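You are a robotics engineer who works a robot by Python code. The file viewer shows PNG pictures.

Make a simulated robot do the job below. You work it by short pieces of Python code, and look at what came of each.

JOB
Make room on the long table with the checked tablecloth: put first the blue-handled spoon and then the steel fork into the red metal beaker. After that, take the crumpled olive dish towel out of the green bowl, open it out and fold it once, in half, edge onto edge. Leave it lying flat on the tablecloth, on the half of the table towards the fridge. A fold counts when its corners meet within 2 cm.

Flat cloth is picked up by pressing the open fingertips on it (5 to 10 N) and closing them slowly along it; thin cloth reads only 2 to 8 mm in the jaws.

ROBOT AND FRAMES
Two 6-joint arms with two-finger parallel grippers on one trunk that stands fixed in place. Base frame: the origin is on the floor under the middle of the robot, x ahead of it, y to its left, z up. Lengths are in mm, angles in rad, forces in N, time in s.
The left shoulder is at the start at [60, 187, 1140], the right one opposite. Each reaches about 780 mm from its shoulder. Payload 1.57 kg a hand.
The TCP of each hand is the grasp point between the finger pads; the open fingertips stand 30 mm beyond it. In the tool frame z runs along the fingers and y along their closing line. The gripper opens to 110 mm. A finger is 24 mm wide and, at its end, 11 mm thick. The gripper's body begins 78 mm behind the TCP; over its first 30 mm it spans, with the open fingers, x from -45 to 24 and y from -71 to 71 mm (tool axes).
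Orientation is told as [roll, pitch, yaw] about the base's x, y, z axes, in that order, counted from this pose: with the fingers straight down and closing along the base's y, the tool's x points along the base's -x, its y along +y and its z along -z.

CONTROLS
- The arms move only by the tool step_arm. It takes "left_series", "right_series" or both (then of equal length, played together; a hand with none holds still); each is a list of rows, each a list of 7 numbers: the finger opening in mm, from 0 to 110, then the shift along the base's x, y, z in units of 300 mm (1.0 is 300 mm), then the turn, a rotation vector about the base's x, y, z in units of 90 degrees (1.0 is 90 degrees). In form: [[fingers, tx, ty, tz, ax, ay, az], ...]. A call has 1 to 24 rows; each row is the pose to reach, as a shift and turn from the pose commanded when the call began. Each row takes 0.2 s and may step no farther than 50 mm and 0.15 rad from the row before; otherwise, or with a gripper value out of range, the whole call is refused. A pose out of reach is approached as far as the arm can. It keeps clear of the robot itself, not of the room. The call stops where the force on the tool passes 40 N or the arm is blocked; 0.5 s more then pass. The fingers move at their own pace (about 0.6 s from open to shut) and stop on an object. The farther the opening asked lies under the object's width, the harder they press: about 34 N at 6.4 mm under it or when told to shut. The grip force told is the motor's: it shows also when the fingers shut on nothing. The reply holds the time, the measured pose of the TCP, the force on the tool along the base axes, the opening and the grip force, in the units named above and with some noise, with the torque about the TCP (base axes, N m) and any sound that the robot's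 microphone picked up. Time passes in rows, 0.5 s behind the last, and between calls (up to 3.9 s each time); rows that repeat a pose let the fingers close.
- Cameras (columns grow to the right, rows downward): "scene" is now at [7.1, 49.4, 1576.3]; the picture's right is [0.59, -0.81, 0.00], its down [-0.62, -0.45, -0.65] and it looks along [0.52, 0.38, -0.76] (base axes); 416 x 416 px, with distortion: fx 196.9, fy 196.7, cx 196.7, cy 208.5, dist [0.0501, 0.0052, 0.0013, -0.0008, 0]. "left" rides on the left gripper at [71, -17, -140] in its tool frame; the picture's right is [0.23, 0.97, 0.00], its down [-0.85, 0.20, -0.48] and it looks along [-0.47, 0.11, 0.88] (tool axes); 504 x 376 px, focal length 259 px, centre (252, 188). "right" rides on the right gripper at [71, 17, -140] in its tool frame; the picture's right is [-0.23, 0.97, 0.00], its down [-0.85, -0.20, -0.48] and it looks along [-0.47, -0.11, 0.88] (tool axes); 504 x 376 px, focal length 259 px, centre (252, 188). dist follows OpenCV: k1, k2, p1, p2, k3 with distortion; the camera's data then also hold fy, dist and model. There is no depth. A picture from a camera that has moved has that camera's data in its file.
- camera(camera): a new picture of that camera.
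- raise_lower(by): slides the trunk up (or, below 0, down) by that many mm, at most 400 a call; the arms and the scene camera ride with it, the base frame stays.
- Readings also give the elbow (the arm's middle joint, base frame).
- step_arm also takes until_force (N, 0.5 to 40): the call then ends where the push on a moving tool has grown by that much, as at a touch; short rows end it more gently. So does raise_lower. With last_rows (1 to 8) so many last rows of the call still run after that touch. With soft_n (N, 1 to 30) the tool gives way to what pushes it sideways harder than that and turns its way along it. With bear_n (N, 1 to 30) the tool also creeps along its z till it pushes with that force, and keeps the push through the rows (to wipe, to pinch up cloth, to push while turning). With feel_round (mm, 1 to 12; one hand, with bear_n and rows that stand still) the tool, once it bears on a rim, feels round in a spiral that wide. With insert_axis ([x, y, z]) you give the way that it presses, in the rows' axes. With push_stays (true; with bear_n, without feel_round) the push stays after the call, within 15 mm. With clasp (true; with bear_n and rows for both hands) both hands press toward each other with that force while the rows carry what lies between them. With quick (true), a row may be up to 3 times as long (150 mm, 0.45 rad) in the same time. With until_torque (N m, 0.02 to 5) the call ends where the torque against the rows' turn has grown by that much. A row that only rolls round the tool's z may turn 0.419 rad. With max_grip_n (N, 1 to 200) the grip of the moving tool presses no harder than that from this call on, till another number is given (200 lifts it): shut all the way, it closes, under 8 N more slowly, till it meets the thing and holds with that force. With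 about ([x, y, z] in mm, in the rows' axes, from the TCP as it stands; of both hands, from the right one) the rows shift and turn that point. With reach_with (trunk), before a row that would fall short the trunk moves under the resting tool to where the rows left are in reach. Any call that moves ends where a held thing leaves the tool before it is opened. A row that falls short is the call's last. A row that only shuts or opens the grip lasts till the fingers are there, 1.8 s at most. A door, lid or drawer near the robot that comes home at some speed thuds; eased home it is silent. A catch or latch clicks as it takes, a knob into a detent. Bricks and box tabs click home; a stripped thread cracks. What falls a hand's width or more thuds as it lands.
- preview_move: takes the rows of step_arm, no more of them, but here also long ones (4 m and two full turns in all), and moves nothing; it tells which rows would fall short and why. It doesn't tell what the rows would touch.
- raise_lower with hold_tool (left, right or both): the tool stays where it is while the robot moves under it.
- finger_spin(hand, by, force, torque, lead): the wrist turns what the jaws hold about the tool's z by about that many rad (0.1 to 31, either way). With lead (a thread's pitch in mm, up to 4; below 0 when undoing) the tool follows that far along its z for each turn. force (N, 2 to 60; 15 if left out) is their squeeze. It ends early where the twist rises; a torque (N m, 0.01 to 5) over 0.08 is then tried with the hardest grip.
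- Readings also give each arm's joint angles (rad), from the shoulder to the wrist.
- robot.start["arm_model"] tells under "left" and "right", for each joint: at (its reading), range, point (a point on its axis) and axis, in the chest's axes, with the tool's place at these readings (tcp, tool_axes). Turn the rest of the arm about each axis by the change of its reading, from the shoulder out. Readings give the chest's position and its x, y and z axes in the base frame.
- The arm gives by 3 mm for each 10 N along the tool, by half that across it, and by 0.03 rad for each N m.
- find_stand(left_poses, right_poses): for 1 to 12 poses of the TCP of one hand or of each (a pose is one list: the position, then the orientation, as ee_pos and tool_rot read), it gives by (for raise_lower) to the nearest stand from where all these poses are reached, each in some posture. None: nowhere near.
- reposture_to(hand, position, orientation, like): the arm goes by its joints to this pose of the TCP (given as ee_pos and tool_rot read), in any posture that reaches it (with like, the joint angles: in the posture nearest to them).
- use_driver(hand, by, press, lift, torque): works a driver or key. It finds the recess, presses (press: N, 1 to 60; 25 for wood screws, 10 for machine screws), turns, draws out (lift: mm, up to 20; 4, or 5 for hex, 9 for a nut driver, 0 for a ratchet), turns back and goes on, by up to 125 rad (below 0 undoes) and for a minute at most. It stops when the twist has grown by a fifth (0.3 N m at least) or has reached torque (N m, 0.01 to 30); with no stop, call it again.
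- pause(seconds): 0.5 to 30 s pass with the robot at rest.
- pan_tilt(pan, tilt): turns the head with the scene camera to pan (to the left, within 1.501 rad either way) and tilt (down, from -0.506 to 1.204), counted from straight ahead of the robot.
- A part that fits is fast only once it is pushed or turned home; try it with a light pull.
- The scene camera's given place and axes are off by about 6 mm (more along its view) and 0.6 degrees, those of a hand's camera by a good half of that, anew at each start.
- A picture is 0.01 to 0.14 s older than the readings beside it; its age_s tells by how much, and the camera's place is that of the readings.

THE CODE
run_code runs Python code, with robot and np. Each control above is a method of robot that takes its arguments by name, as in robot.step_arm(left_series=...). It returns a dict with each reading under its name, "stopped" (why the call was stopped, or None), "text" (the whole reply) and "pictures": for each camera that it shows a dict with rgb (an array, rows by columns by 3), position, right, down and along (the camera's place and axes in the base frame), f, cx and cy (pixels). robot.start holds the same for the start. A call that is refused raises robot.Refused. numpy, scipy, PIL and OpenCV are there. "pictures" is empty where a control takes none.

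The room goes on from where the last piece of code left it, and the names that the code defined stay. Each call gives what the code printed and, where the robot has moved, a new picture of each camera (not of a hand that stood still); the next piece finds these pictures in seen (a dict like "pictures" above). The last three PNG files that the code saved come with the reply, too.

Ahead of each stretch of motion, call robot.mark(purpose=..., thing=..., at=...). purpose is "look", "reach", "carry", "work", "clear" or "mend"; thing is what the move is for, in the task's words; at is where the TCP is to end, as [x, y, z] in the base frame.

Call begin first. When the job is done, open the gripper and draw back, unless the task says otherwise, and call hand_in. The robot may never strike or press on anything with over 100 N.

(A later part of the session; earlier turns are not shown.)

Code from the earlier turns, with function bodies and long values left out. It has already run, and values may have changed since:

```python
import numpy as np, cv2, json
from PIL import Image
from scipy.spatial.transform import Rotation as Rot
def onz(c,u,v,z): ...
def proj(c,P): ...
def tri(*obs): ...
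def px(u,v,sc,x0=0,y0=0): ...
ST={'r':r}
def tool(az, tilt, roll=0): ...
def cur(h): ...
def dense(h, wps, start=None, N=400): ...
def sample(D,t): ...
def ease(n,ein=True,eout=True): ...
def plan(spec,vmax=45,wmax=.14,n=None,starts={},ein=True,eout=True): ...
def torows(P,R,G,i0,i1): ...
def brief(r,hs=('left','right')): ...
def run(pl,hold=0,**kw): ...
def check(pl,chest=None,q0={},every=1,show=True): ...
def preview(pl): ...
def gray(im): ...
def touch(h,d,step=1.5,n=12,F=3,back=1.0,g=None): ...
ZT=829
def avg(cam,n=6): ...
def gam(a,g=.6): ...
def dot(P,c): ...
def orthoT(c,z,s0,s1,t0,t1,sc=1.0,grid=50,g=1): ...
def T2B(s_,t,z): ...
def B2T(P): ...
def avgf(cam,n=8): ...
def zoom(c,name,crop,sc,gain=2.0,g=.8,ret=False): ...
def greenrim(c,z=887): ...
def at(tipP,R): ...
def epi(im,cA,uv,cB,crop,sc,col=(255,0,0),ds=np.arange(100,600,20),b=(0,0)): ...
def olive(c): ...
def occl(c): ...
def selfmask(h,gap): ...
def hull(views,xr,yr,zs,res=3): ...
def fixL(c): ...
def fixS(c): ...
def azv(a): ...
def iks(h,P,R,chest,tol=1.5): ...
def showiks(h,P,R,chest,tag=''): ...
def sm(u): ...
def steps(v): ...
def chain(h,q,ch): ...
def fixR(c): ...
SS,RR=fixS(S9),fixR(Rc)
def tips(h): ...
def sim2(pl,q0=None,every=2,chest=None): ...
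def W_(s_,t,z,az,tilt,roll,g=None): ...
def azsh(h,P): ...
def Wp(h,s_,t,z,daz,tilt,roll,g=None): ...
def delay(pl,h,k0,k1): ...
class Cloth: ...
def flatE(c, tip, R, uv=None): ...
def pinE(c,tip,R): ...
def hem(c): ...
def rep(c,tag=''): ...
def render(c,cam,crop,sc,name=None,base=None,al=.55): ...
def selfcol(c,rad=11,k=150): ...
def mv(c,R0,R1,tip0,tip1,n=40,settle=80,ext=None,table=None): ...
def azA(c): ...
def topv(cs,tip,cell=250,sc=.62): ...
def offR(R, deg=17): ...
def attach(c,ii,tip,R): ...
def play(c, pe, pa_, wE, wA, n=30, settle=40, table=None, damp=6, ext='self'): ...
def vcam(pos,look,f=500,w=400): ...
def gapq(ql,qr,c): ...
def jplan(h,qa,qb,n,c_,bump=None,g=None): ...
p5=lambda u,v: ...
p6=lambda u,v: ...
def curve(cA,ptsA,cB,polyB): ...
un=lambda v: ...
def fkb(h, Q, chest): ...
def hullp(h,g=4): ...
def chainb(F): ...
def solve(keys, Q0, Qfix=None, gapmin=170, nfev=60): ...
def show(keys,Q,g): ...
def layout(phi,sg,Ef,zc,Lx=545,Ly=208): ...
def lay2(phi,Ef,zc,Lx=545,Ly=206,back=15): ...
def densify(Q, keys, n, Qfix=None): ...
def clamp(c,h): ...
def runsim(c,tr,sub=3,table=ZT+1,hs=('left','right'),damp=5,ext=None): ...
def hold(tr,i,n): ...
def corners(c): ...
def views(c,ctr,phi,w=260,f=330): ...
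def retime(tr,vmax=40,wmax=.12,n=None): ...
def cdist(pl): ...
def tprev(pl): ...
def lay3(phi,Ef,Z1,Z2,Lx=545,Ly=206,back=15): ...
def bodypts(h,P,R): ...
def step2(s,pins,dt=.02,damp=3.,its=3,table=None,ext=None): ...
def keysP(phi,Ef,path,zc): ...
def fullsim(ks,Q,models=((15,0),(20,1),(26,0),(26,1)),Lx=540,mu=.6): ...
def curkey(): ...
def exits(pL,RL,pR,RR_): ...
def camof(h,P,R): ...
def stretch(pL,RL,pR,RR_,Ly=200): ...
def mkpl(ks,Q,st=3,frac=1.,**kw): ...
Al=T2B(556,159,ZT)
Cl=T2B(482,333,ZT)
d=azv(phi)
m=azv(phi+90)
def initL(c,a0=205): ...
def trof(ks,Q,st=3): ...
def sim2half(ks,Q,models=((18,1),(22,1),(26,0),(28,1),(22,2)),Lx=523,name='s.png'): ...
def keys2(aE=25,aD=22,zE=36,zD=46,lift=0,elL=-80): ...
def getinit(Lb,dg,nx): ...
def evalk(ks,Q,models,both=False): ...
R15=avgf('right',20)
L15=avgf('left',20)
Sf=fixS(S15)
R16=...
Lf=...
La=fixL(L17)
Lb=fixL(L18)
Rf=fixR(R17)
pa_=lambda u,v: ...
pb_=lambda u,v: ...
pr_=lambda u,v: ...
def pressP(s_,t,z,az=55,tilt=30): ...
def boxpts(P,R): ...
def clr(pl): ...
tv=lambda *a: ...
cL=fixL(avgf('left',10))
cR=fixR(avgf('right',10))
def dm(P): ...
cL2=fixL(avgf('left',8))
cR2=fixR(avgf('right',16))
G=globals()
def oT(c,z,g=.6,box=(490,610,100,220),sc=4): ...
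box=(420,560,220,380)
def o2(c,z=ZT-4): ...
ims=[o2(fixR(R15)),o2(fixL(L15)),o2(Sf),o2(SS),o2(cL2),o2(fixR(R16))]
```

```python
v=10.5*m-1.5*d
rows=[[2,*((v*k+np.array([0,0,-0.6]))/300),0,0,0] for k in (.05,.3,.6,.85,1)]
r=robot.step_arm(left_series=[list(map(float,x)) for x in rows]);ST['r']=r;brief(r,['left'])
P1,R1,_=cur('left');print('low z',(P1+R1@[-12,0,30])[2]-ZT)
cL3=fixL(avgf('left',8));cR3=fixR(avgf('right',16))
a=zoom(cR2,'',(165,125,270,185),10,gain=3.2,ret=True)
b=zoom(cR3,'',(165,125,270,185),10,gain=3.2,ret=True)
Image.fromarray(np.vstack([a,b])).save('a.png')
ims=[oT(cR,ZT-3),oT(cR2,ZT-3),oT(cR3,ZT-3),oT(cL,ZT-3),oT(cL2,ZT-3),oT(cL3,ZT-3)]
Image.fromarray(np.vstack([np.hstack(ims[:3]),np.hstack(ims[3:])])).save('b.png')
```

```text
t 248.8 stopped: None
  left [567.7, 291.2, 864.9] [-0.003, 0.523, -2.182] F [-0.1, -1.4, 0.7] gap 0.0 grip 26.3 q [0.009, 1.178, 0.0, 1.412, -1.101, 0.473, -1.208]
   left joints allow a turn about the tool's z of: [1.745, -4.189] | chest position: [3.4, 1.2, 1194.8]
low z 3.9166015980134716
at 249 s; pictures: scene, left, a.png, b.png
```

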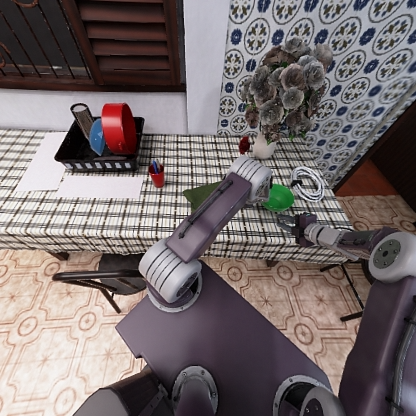

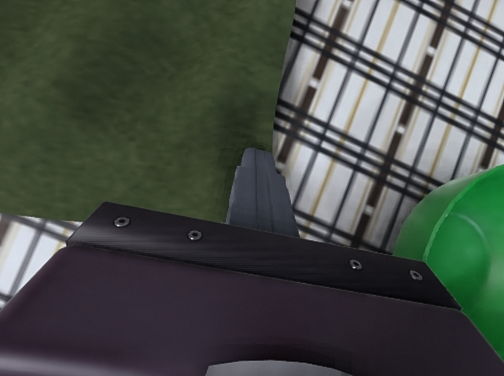

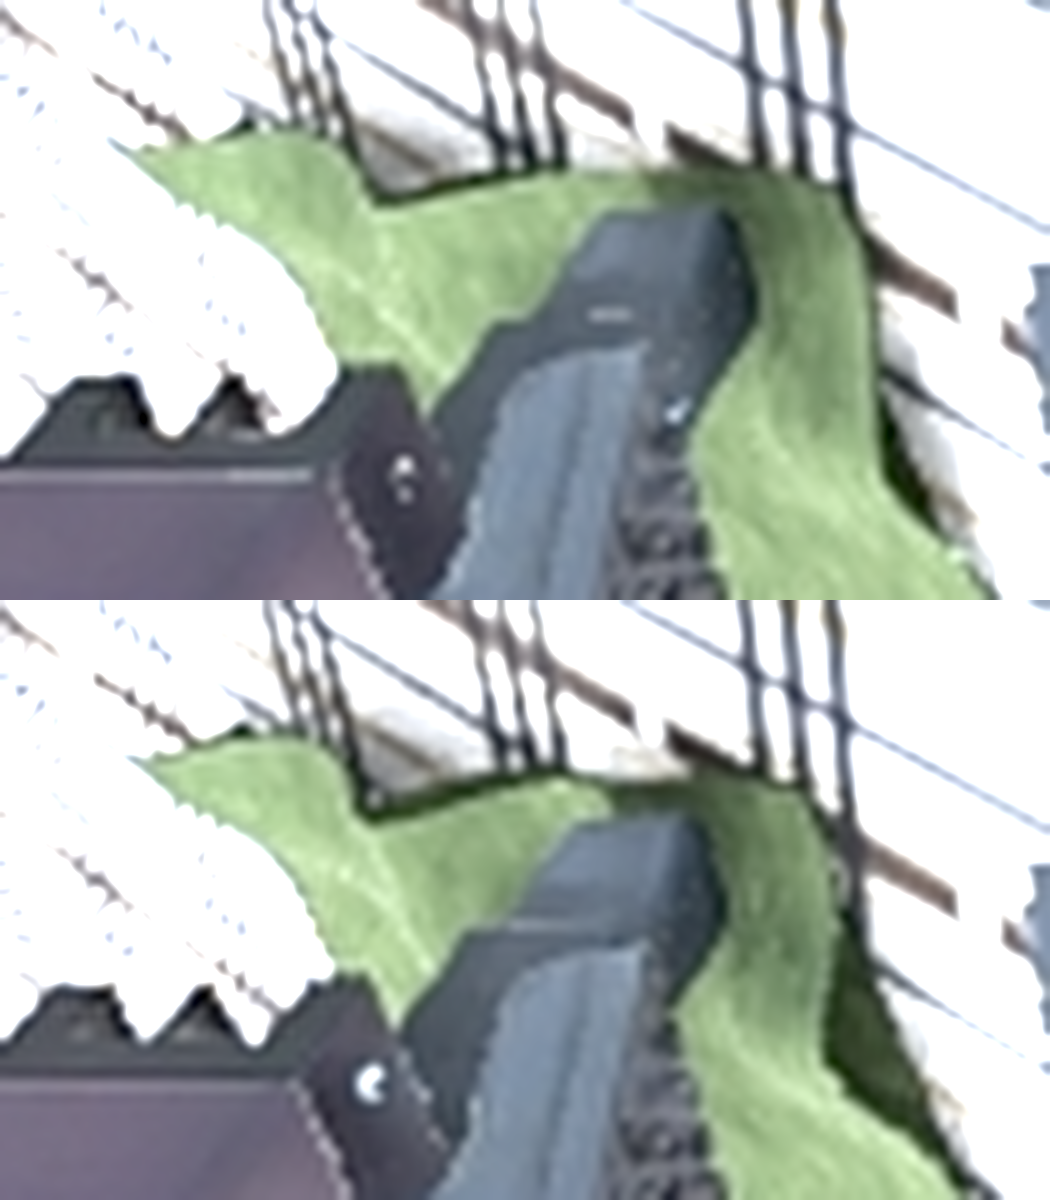

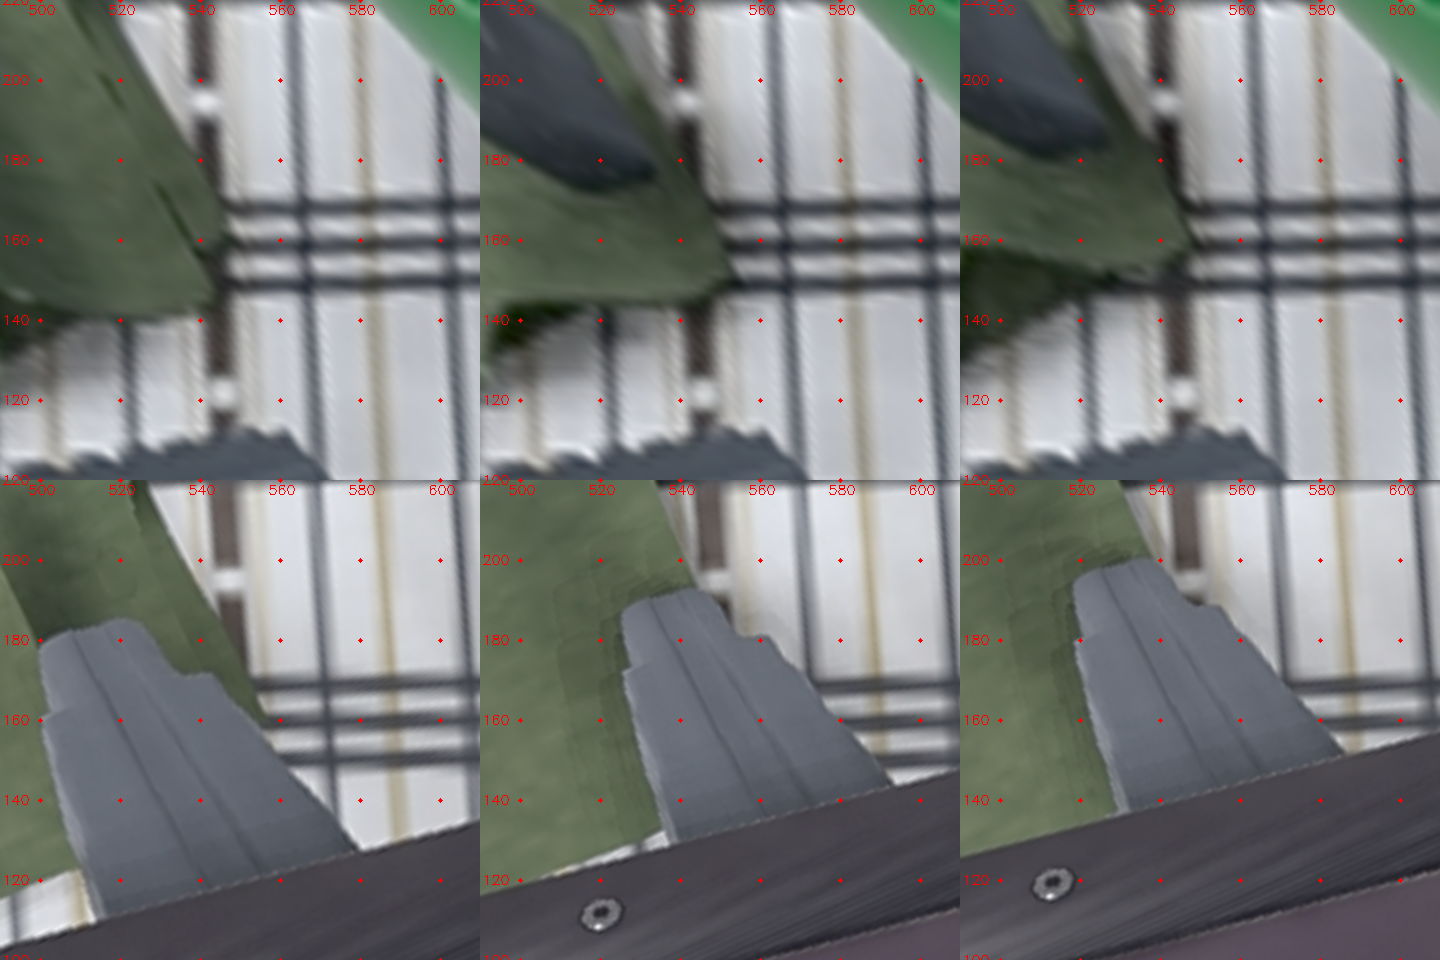

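```python
P1,R1,_=cur('left')
Pn,Rn=pressP(506,236,ZT+45)
print(Pn,P1)
v=5*d
rows=[[2,*((v*k)/300),0,0,0] for k in (.3,.75,1)]+[[2,*((v+np.array([0,0,z]))/300),0,0,0] for z in (3,10)]
pl=plan({'left':[(P1+v+np.array([0,0,28.])+8*m,R1,2),(Pn,Rn,2)]},vmax=22,starts={'left':(P1+v+np.array([0,0,10.]),R1,2)},ein=False)
Pp,Rp,Gp=pl['left']
for P,R in zip(Pp[1:],Rp[1:]):
    rows.append([2,*((P-P1)/300),*(Rot.from_matrix(R@R1.T).as_rotvec()/(np.pi/2))])
rows=[list(map(float,x)) for x in rows]
print(np.round(np.array(rows)*[1,300,300,300,90,90,90],1))
print(robot.preview_move(left_series=rows)['text'])
```

```text
[598.76113463 351.11959709 905.98076211] [567.7 291.2 864.9]
[[ 2.   1.3 -0.7  0.   0.   0.   0. ]
 [ 2.   3.3 -1.8  0.   0.   0.   0. ]
 [ 2.   4.4 -2.4  0.   0.   0.   0. ]
 [ 2.   4.4 -2.4  3.   0.   0.   0. ]
 [ 2.   4.4 -2.4 10.   0.   0.   0. ]
 [ 2.   8.3  4.7 28.1 -0.  -0.  -0. ]
 [ 2.  14.  17.1 34.9 -0.  -0.  -0. ]
 [ 2.  21.4 35.2 39.4 -0.  -0.1 -0. ]
 [ 2.  27.6 51.  40.9 -0.1 -0.1 -0.1]
 [ 2.  31.1 59.9 41.1 -0.1 -0.1 -0.1]]
every row is in reach
at 249 s; pictures: scene
```

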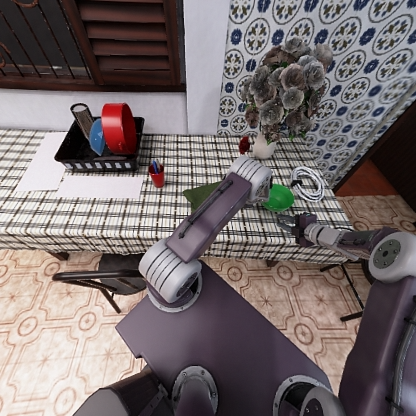

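```python
robot.mark(purpose="work",thing="olive dish towel (smooth it flat)",at=[float(x) for x in Pn])
r=robot.step_arm(left_series=rows);ST['r']=r;brief(r,['left'])
cL4=fixL(avgf('left',10));cR4=fixR(avgf('right',16))
a=zoom(cR3,'',(165,125,270,185),10,gain=3.2,ret=True)
b=zoom(cR4,'',(165,125,270,185),10,gain=3.2,ret=True)
Image.fromarray(np.vstack([a,b])).save('a.png')
zoom(cL4,'b.png',(0,0,504,376),2,gain=1.8)
Image.fromarray(orthoT(cL4,ZT-4,380,600,120,400,sc=3.4,grid=20,g=.55)).save('c.png')
```

```text
t 251.4 stopped: None
  left [600.7, 351.2, 903.3] [0.006, 0.524, -2.178] F [0.5, -0.6, -0.1] gap 0.0 grip 26.2 q [0.138, 1.168, 0.0, 1.227, -0.827, 0.517, -1.634]
   left joints allow a turn about the tool's z of: [1.222, -4.538] | chest position: [3.5, 1.6, 1194.8]
at 251 s; pictures: scene, left, a.png, b.png, c.png
```

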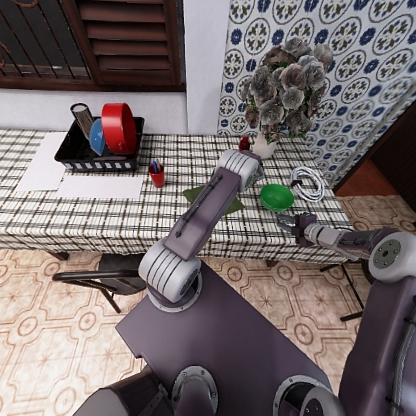

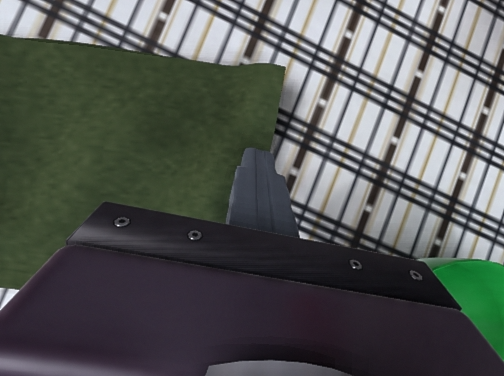

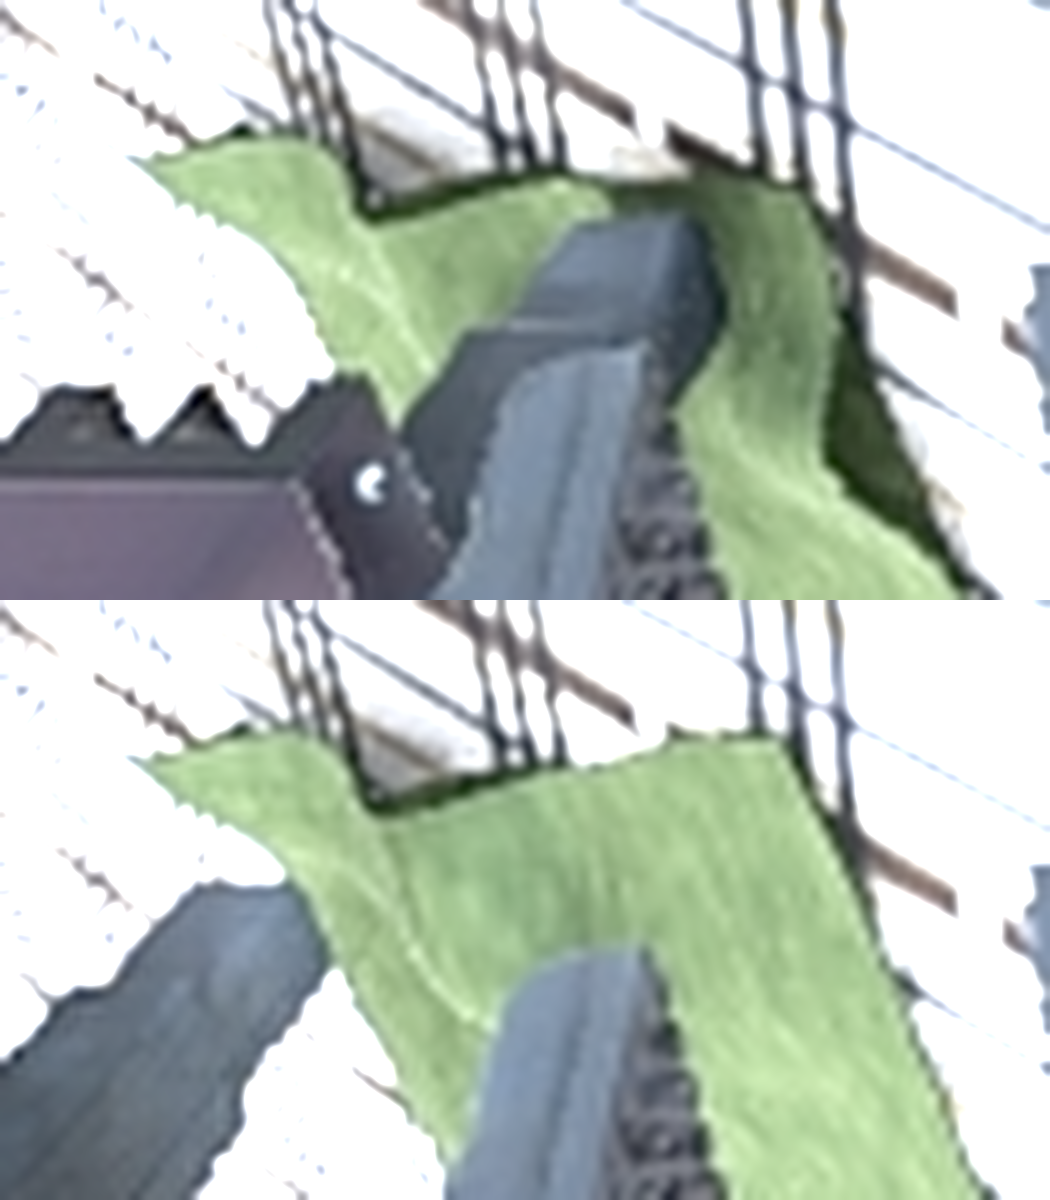

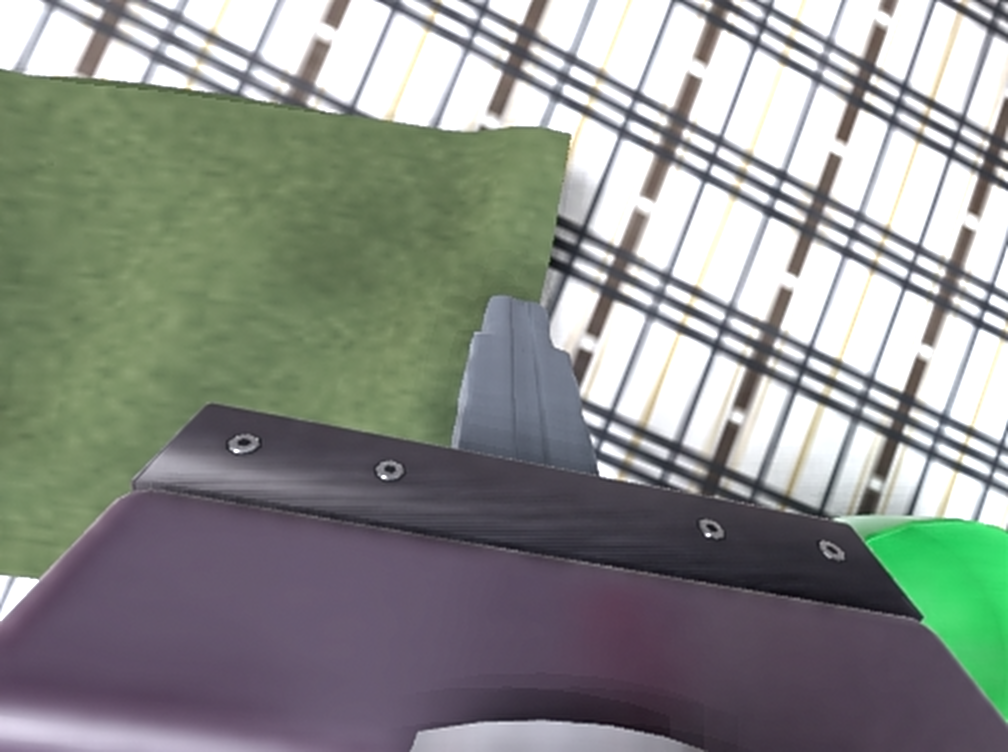

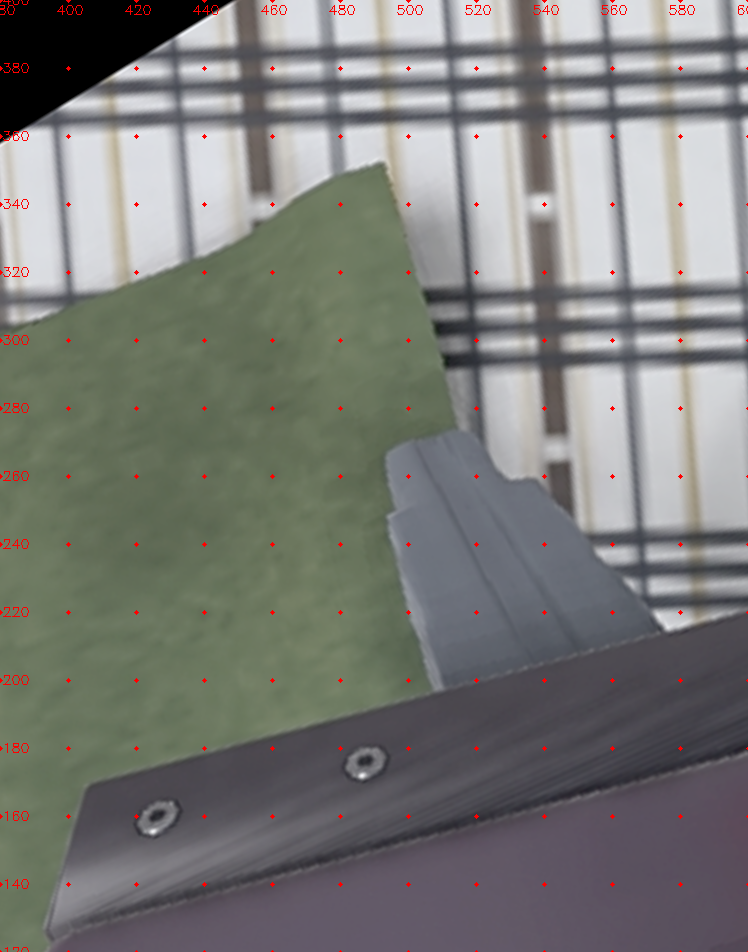

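```python
cS4=fixS(avgf('scene',24))
ims=[oT(cR,ZT-3),oT(cR4,ZT-3),oT(cS4,ZT-3)]
Image.fromarray(np.hstack(ims)).save('a.png')
Image.fromarray(orthoT(cS4,ZT,200,640,20,380,sc=2.2,grid=20,g=.7)).save('b.png')
print(tri((cR4,*px(135,760-600,10,165,125)),(cL4,*px(570,133,2))))
print(B2T(tri((cR4,*px(135,760-600,10,165,125)),(cL4,*px(570,133,2)))[0]))
```

```text
(array([659.5, 427.5, 859.2]), [7.4, 7.4])
[487.8505 327.1925 859.2   ]
at 251 s; pictures: a.png, b.png
```

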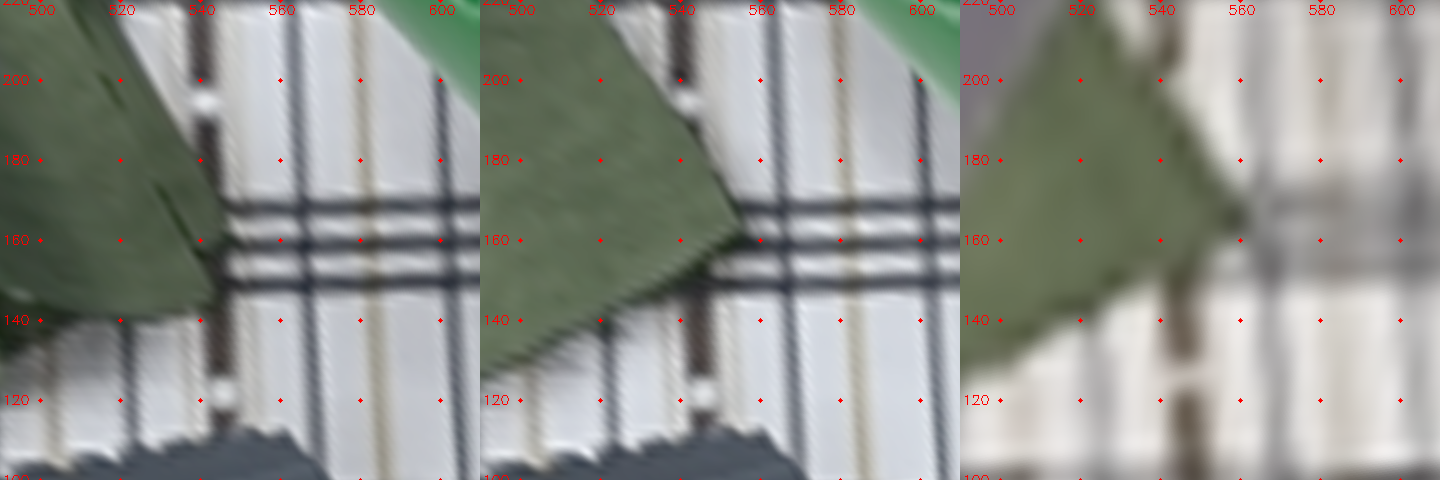

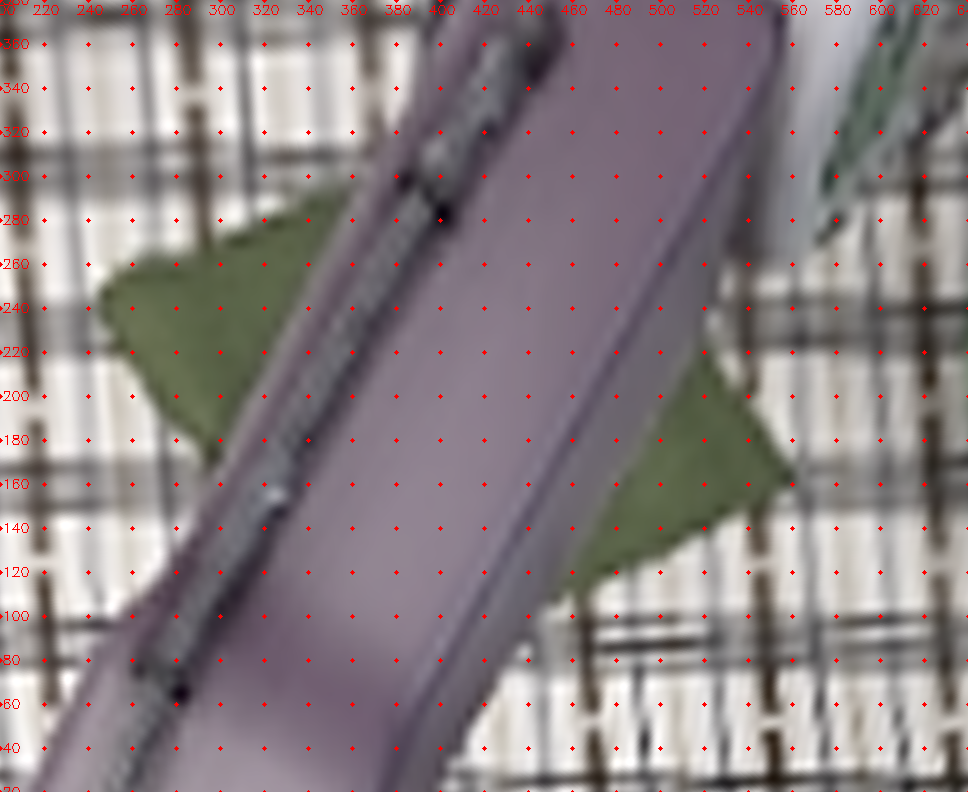

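```python
Pn,Rn=pressP(504,238,ZT+9)
robot.mark(purpose="work",thing="olive dish towel (pat the ridge flat)",at=[float(x) for x in Pn-np.array([0,0,4])])
pl=plan({'left':[(Pn,Rn,2)]},vmax=10)
print(len(pl['left'][0]),tprev(pl))
r=run(pl,until_force=4)
if not r['stopped']: r=touch('left',[0,0,-1],step=1.2,n=8,F=2.5)
P1,R1,_=cur('left');print('low z',(P1+R1@[-12,0,30])[2]-ZT)
cL5=fixL(avgf('left',10));cR5=fixR(avgf('right',16))
a=zoom(cR4,'',(165,125,270,185),10,gain=3.2,ret=True)
b=zoom(cR5,'',(165,125,270,185),10,gain=3.2,ret=True)
Image.fromarray(np.vstack([a,b])).save('a.png')
Image.fromarray(np.hstack([orthoT(c,ZT-4,400,600,160,400,sc=3.4,grid=20,g=.55) for c in (cL4,cL5)])).save('c.png')
```

```text
7 every row is in reach
t 253.4 stopped: None
  left [599.9, 353.8, 871.6] [-0.002, 0.52, -2.182] F [-0.3, 0.3, -0.4] gap 0.0 grip 26.6 q [0.143, 1.258, 0.0, 1.166, -0.862, 0.501, -1.599]
   left joints allow a turn about the tool's z of: [1.396, -4.538] | chest position: [3.6, 1.6, 1194.8]
t 255.6 stopped: stopped in row 8 (left hand): the force on the tool changed by as much as was asked; the commanded pose now lies on the row's line, as far along as the tool got
  left [599.6, 354.3, 865.2] [-0.002, 0.522, -2.181] F [-0.4, 0.3, 1.9] gap 0.0 grip 26.7 q [0.141, 1.278, 0.0, 1.148, -0.866, 0.499, -1.593]
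   left joints allow a turn about the tool's z of: [1.396, -4.538] | chest position: [3.3, 1.5, 1194.8] | stopped in row 8 (left hand): the force on the tool changed by as much as was asked; the commanded pose now lies on the row's line, as far along as the tool got
low z 4.211964101170452
at 256 s; pictures: scene, left, a.png, c.png
```

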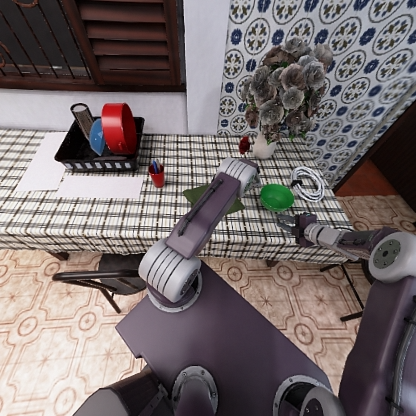

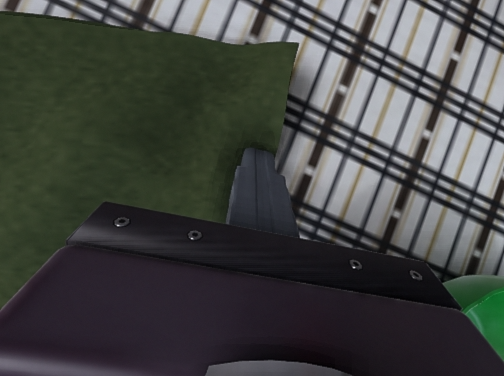

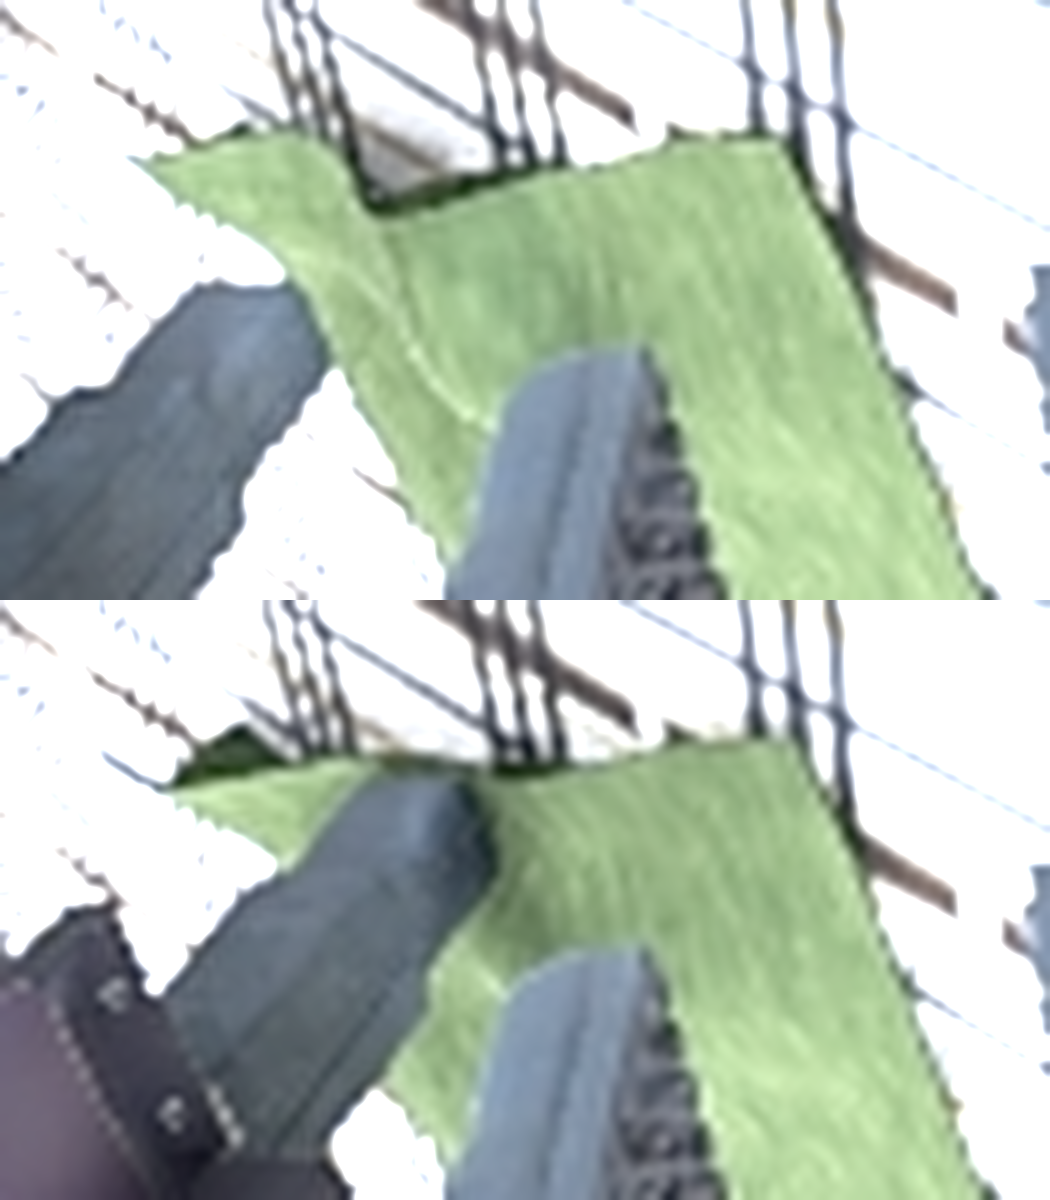

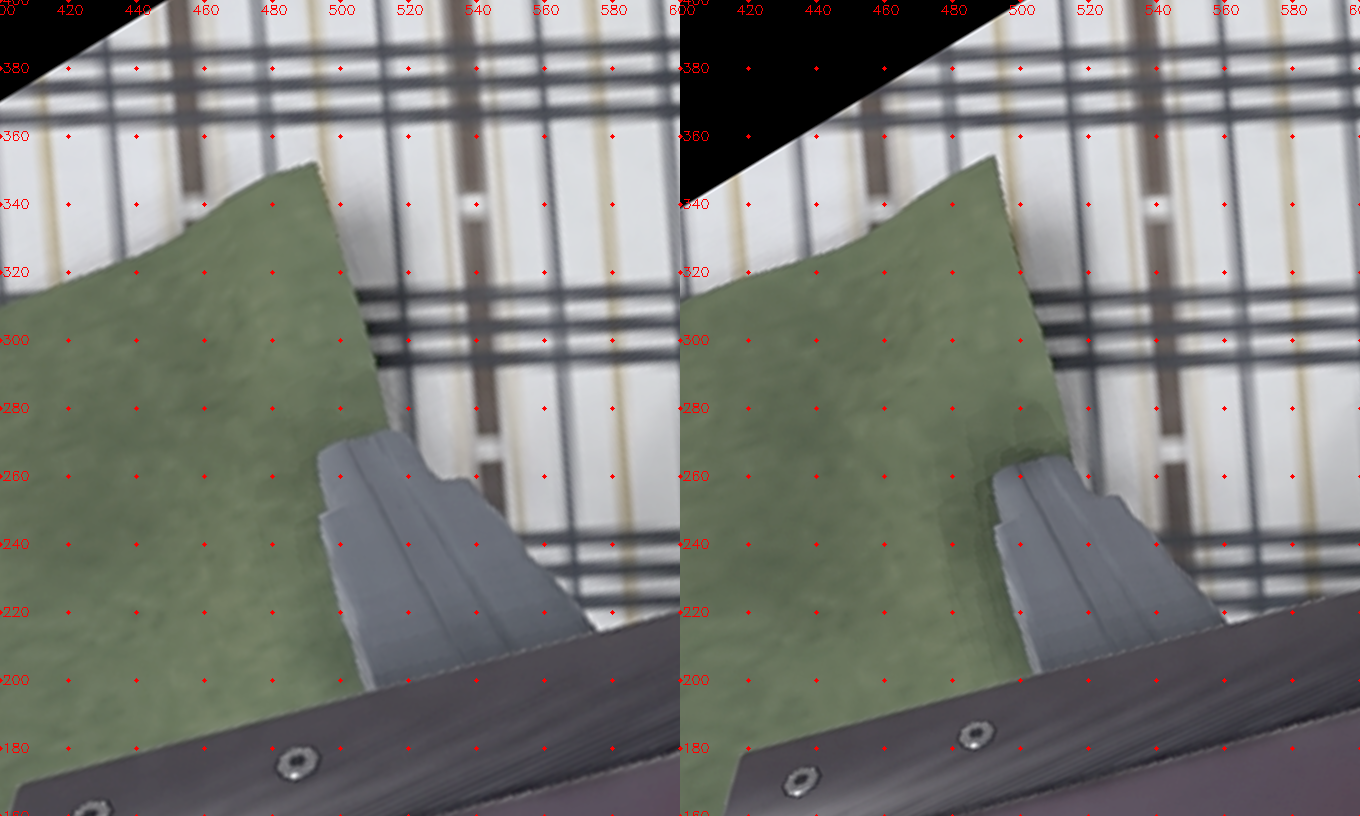

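```python
def overlay(c,crop,sc,gain,lines):
    a=zoom(c,'',crop,sc,gain=gain,ret=True).copy()
    for pts,col in lines:
        uv=(proj(c,np.array(pts))-np.array(crop[:2])+.5)*sc-.5
        for p,q in zip(uv[:-1],uv[1:]): cv2.line(a,tuple(map(int,p)),tuple(map(int,q)),col,1)
        for p in uv: cv2.circle(a,tuple(map(int,p)),3,col,-1)
    return a
off=np.array([-5,2])
def Q(s_,t,h): return T2B(s_+off[0],t+off[1],ZT-4+h)
cR5=fixR(avgf('right',40))
lines=[([Q(479,331,h) for h in(0,10,20,30)],(255,0,0)),([Q(491,336,h) for h in(0,10,20,30)],(0,0,255)),
([Q(479+k*.358*20,331-k*.934*20,2) for k in range(10)],(255,0,255)),([Q(479-k*.934*20,331-k*.358*20,2) for k in range(6)],(255,128,0))]
a=overlay(cR5,(168,128,228,162),16,3.2,lines);b=zoom(cR5,'',(168,128,228,162),16,gain=4.5,g=.7,ret=True)
Image.fromarray(np.vstack([a,b])).save('a.png')
print(B2T(cL5['position']))
```

```text
[ 494.1032  222.9784 1023.8   ]
at 256 s; pictures: a.png
```

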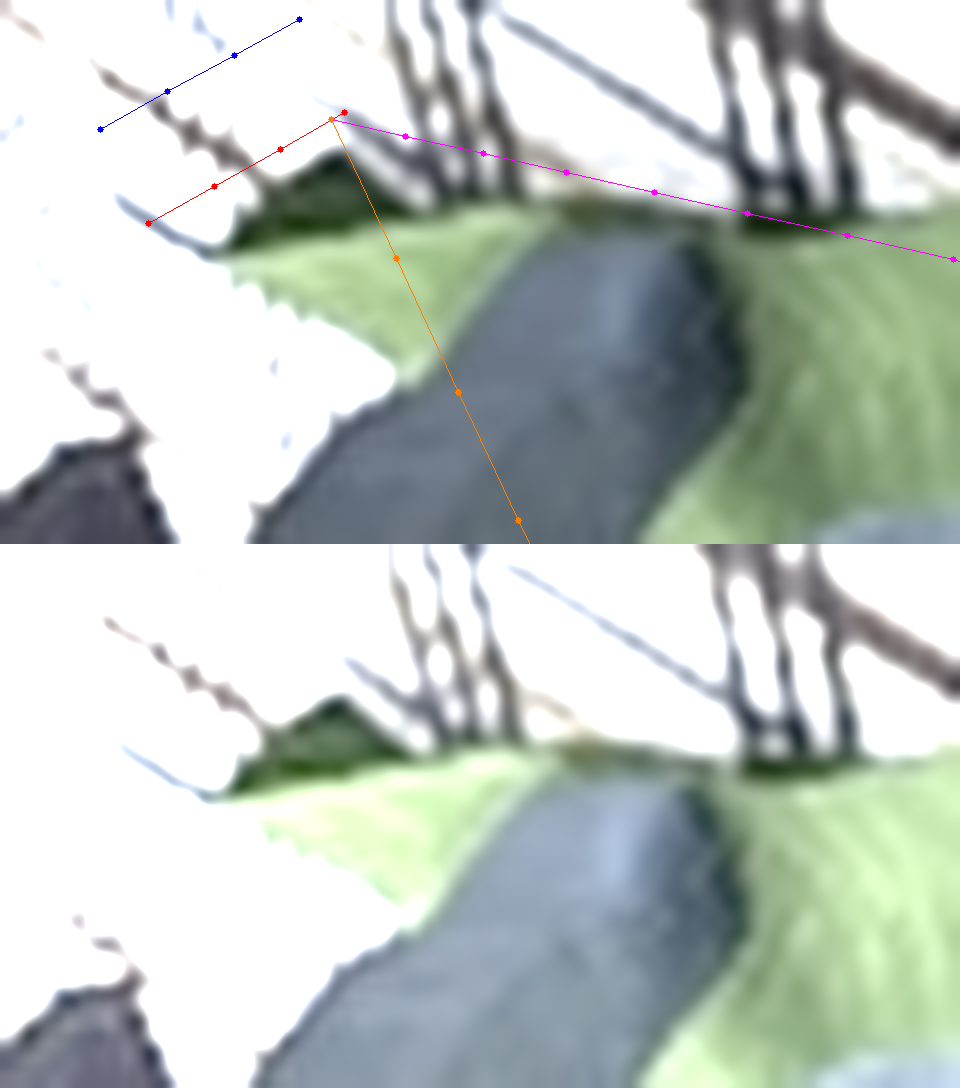

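```python
cL5=fixL(avgf('left',20))
def raypts(c,u,v,hs): return [onz(c,u,v,ZT-4+h) for h in hs]
a=zoom(cR5,'',(160,115,230,165),14,gain=1.1,g=.6,ret=True)
b=zoom(cL5,'',(230,20,330,100),10,gain=2.5,g=.8,ret=True)
Image.fromarray(a).save('a.png');Image.fromarray(b).save('b.png')
box=(400,580,240,420)
Image.fromarray(np.hstack([orthoT(c,ZT-4,*box,sc=3.6,grid=20,g=.6) for c in (cL5,cR5)])).save('c.png')
```

```text
at 256 s; pictures: a.png, b.png, c.png
```

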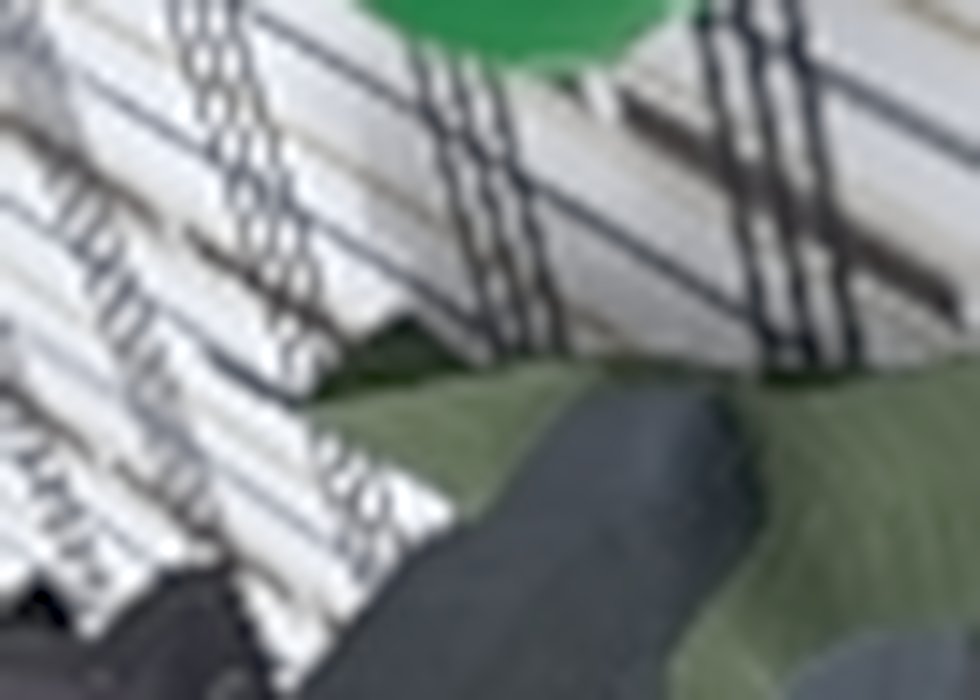

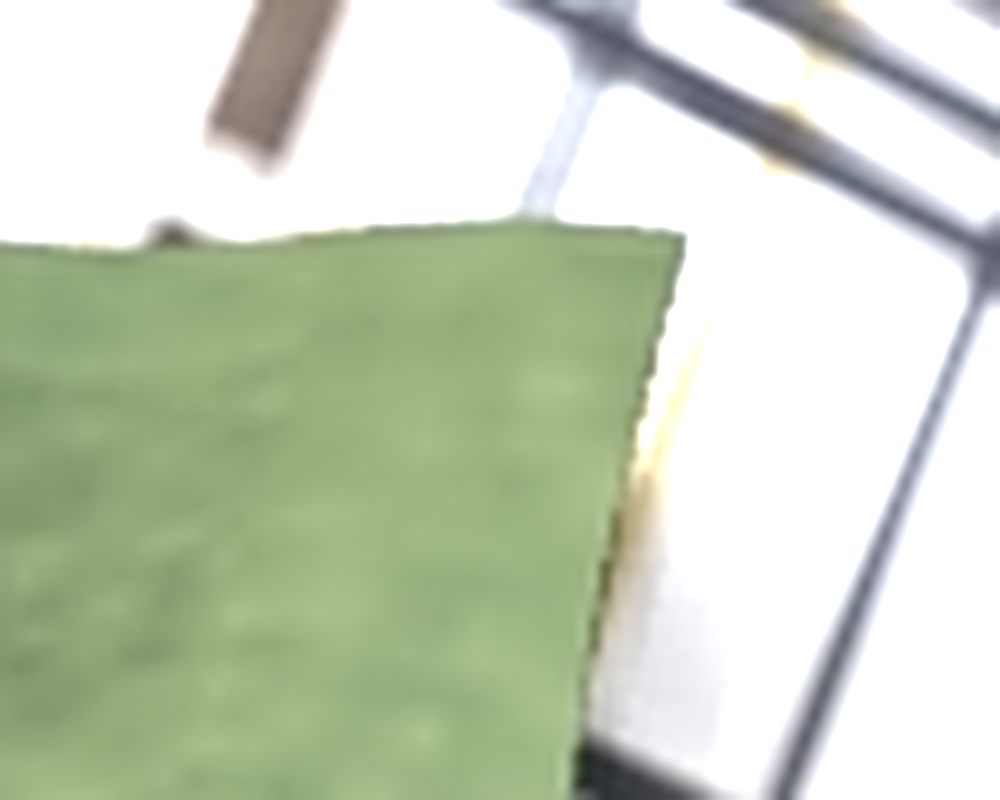

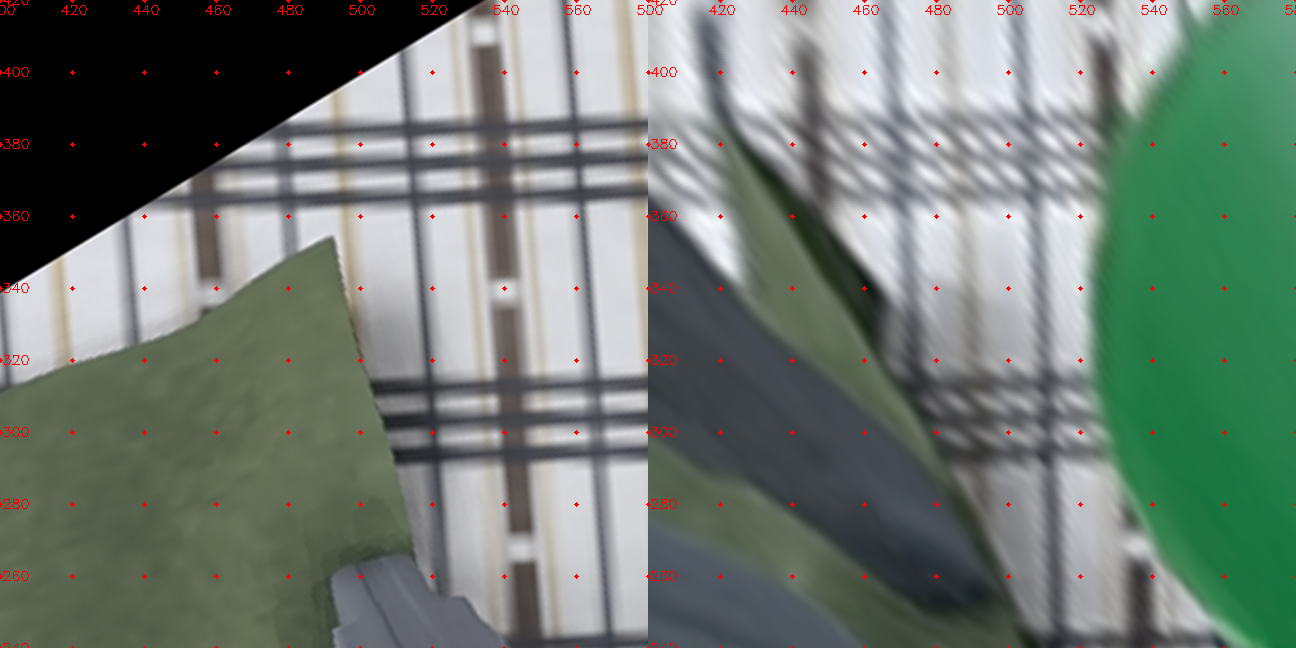

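```python
box=(400,580,220,400)
names=[]
for k,v in list(globals().items()):
    if isinstance(v,dict) and 'rgb' in v and 'position' in v:
        P=T2B(480,330,ZT);uv=proj(v,P)[0];H,W=v['rgb'].shape[:2]
        if 0<uv[0]<W and 0<uv[1]<H and (P-np.array(v['position']))@np.array(v['along'])>0: names.append(k)
print(names)
def lab(k):
    im=orthoT(globals()[k],ZT-4,*box,sc=1.6,grid=0,g=.55).copy();cv2.putText(im,k,(4,16),0,.55,(255,0,0),2);return im
names=[k for k in names if not k.startswith('c')]
while len(names)%6: names.append(names[-1])
rows_=[np.hstack([lab(k) for k in names[i:i+6]]) for i in range(0,len(names),6)]
h=(len(rows_)+1)//2
Image.fromarray(np.vstack(rows_[:h])).save('a.png');Image.fromarray(np.vstack(rows_[h:])).save('b.png')
```

```text
['S0', 'L0', 'S2', 'Rr', 'Rf', 'L1', 'L2', 'L3', 'S3', 'L4', 'L5', 'S4', 'S5', 'L9', 'S6', 'La', 'S7', 'R2', 'Ra', 'Lb', 'S8', 'Rb0', 'Lc', 'Ld', 'Rb1', 'S9', 'SS', 'Rc', 'Rc2', 'S', 'L', 'Lf', 'Sf', 'R4', 'R5', 'S10', 'R10', 'S11', 'S12', 'S13', 'L13', 'S14', 'S15', 'R15', 'L15', 'L16', 'R16', 'L17', 'R17', 'L18', 'S18', 'R18', 'R19', 'cR', 'cS', 'cR1', 'cR2', 'cR3', 'cL4', 'cR4', 'cS4', 'cL5', 'cR5']
at 256 s; pictures: a.png, b.png
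```

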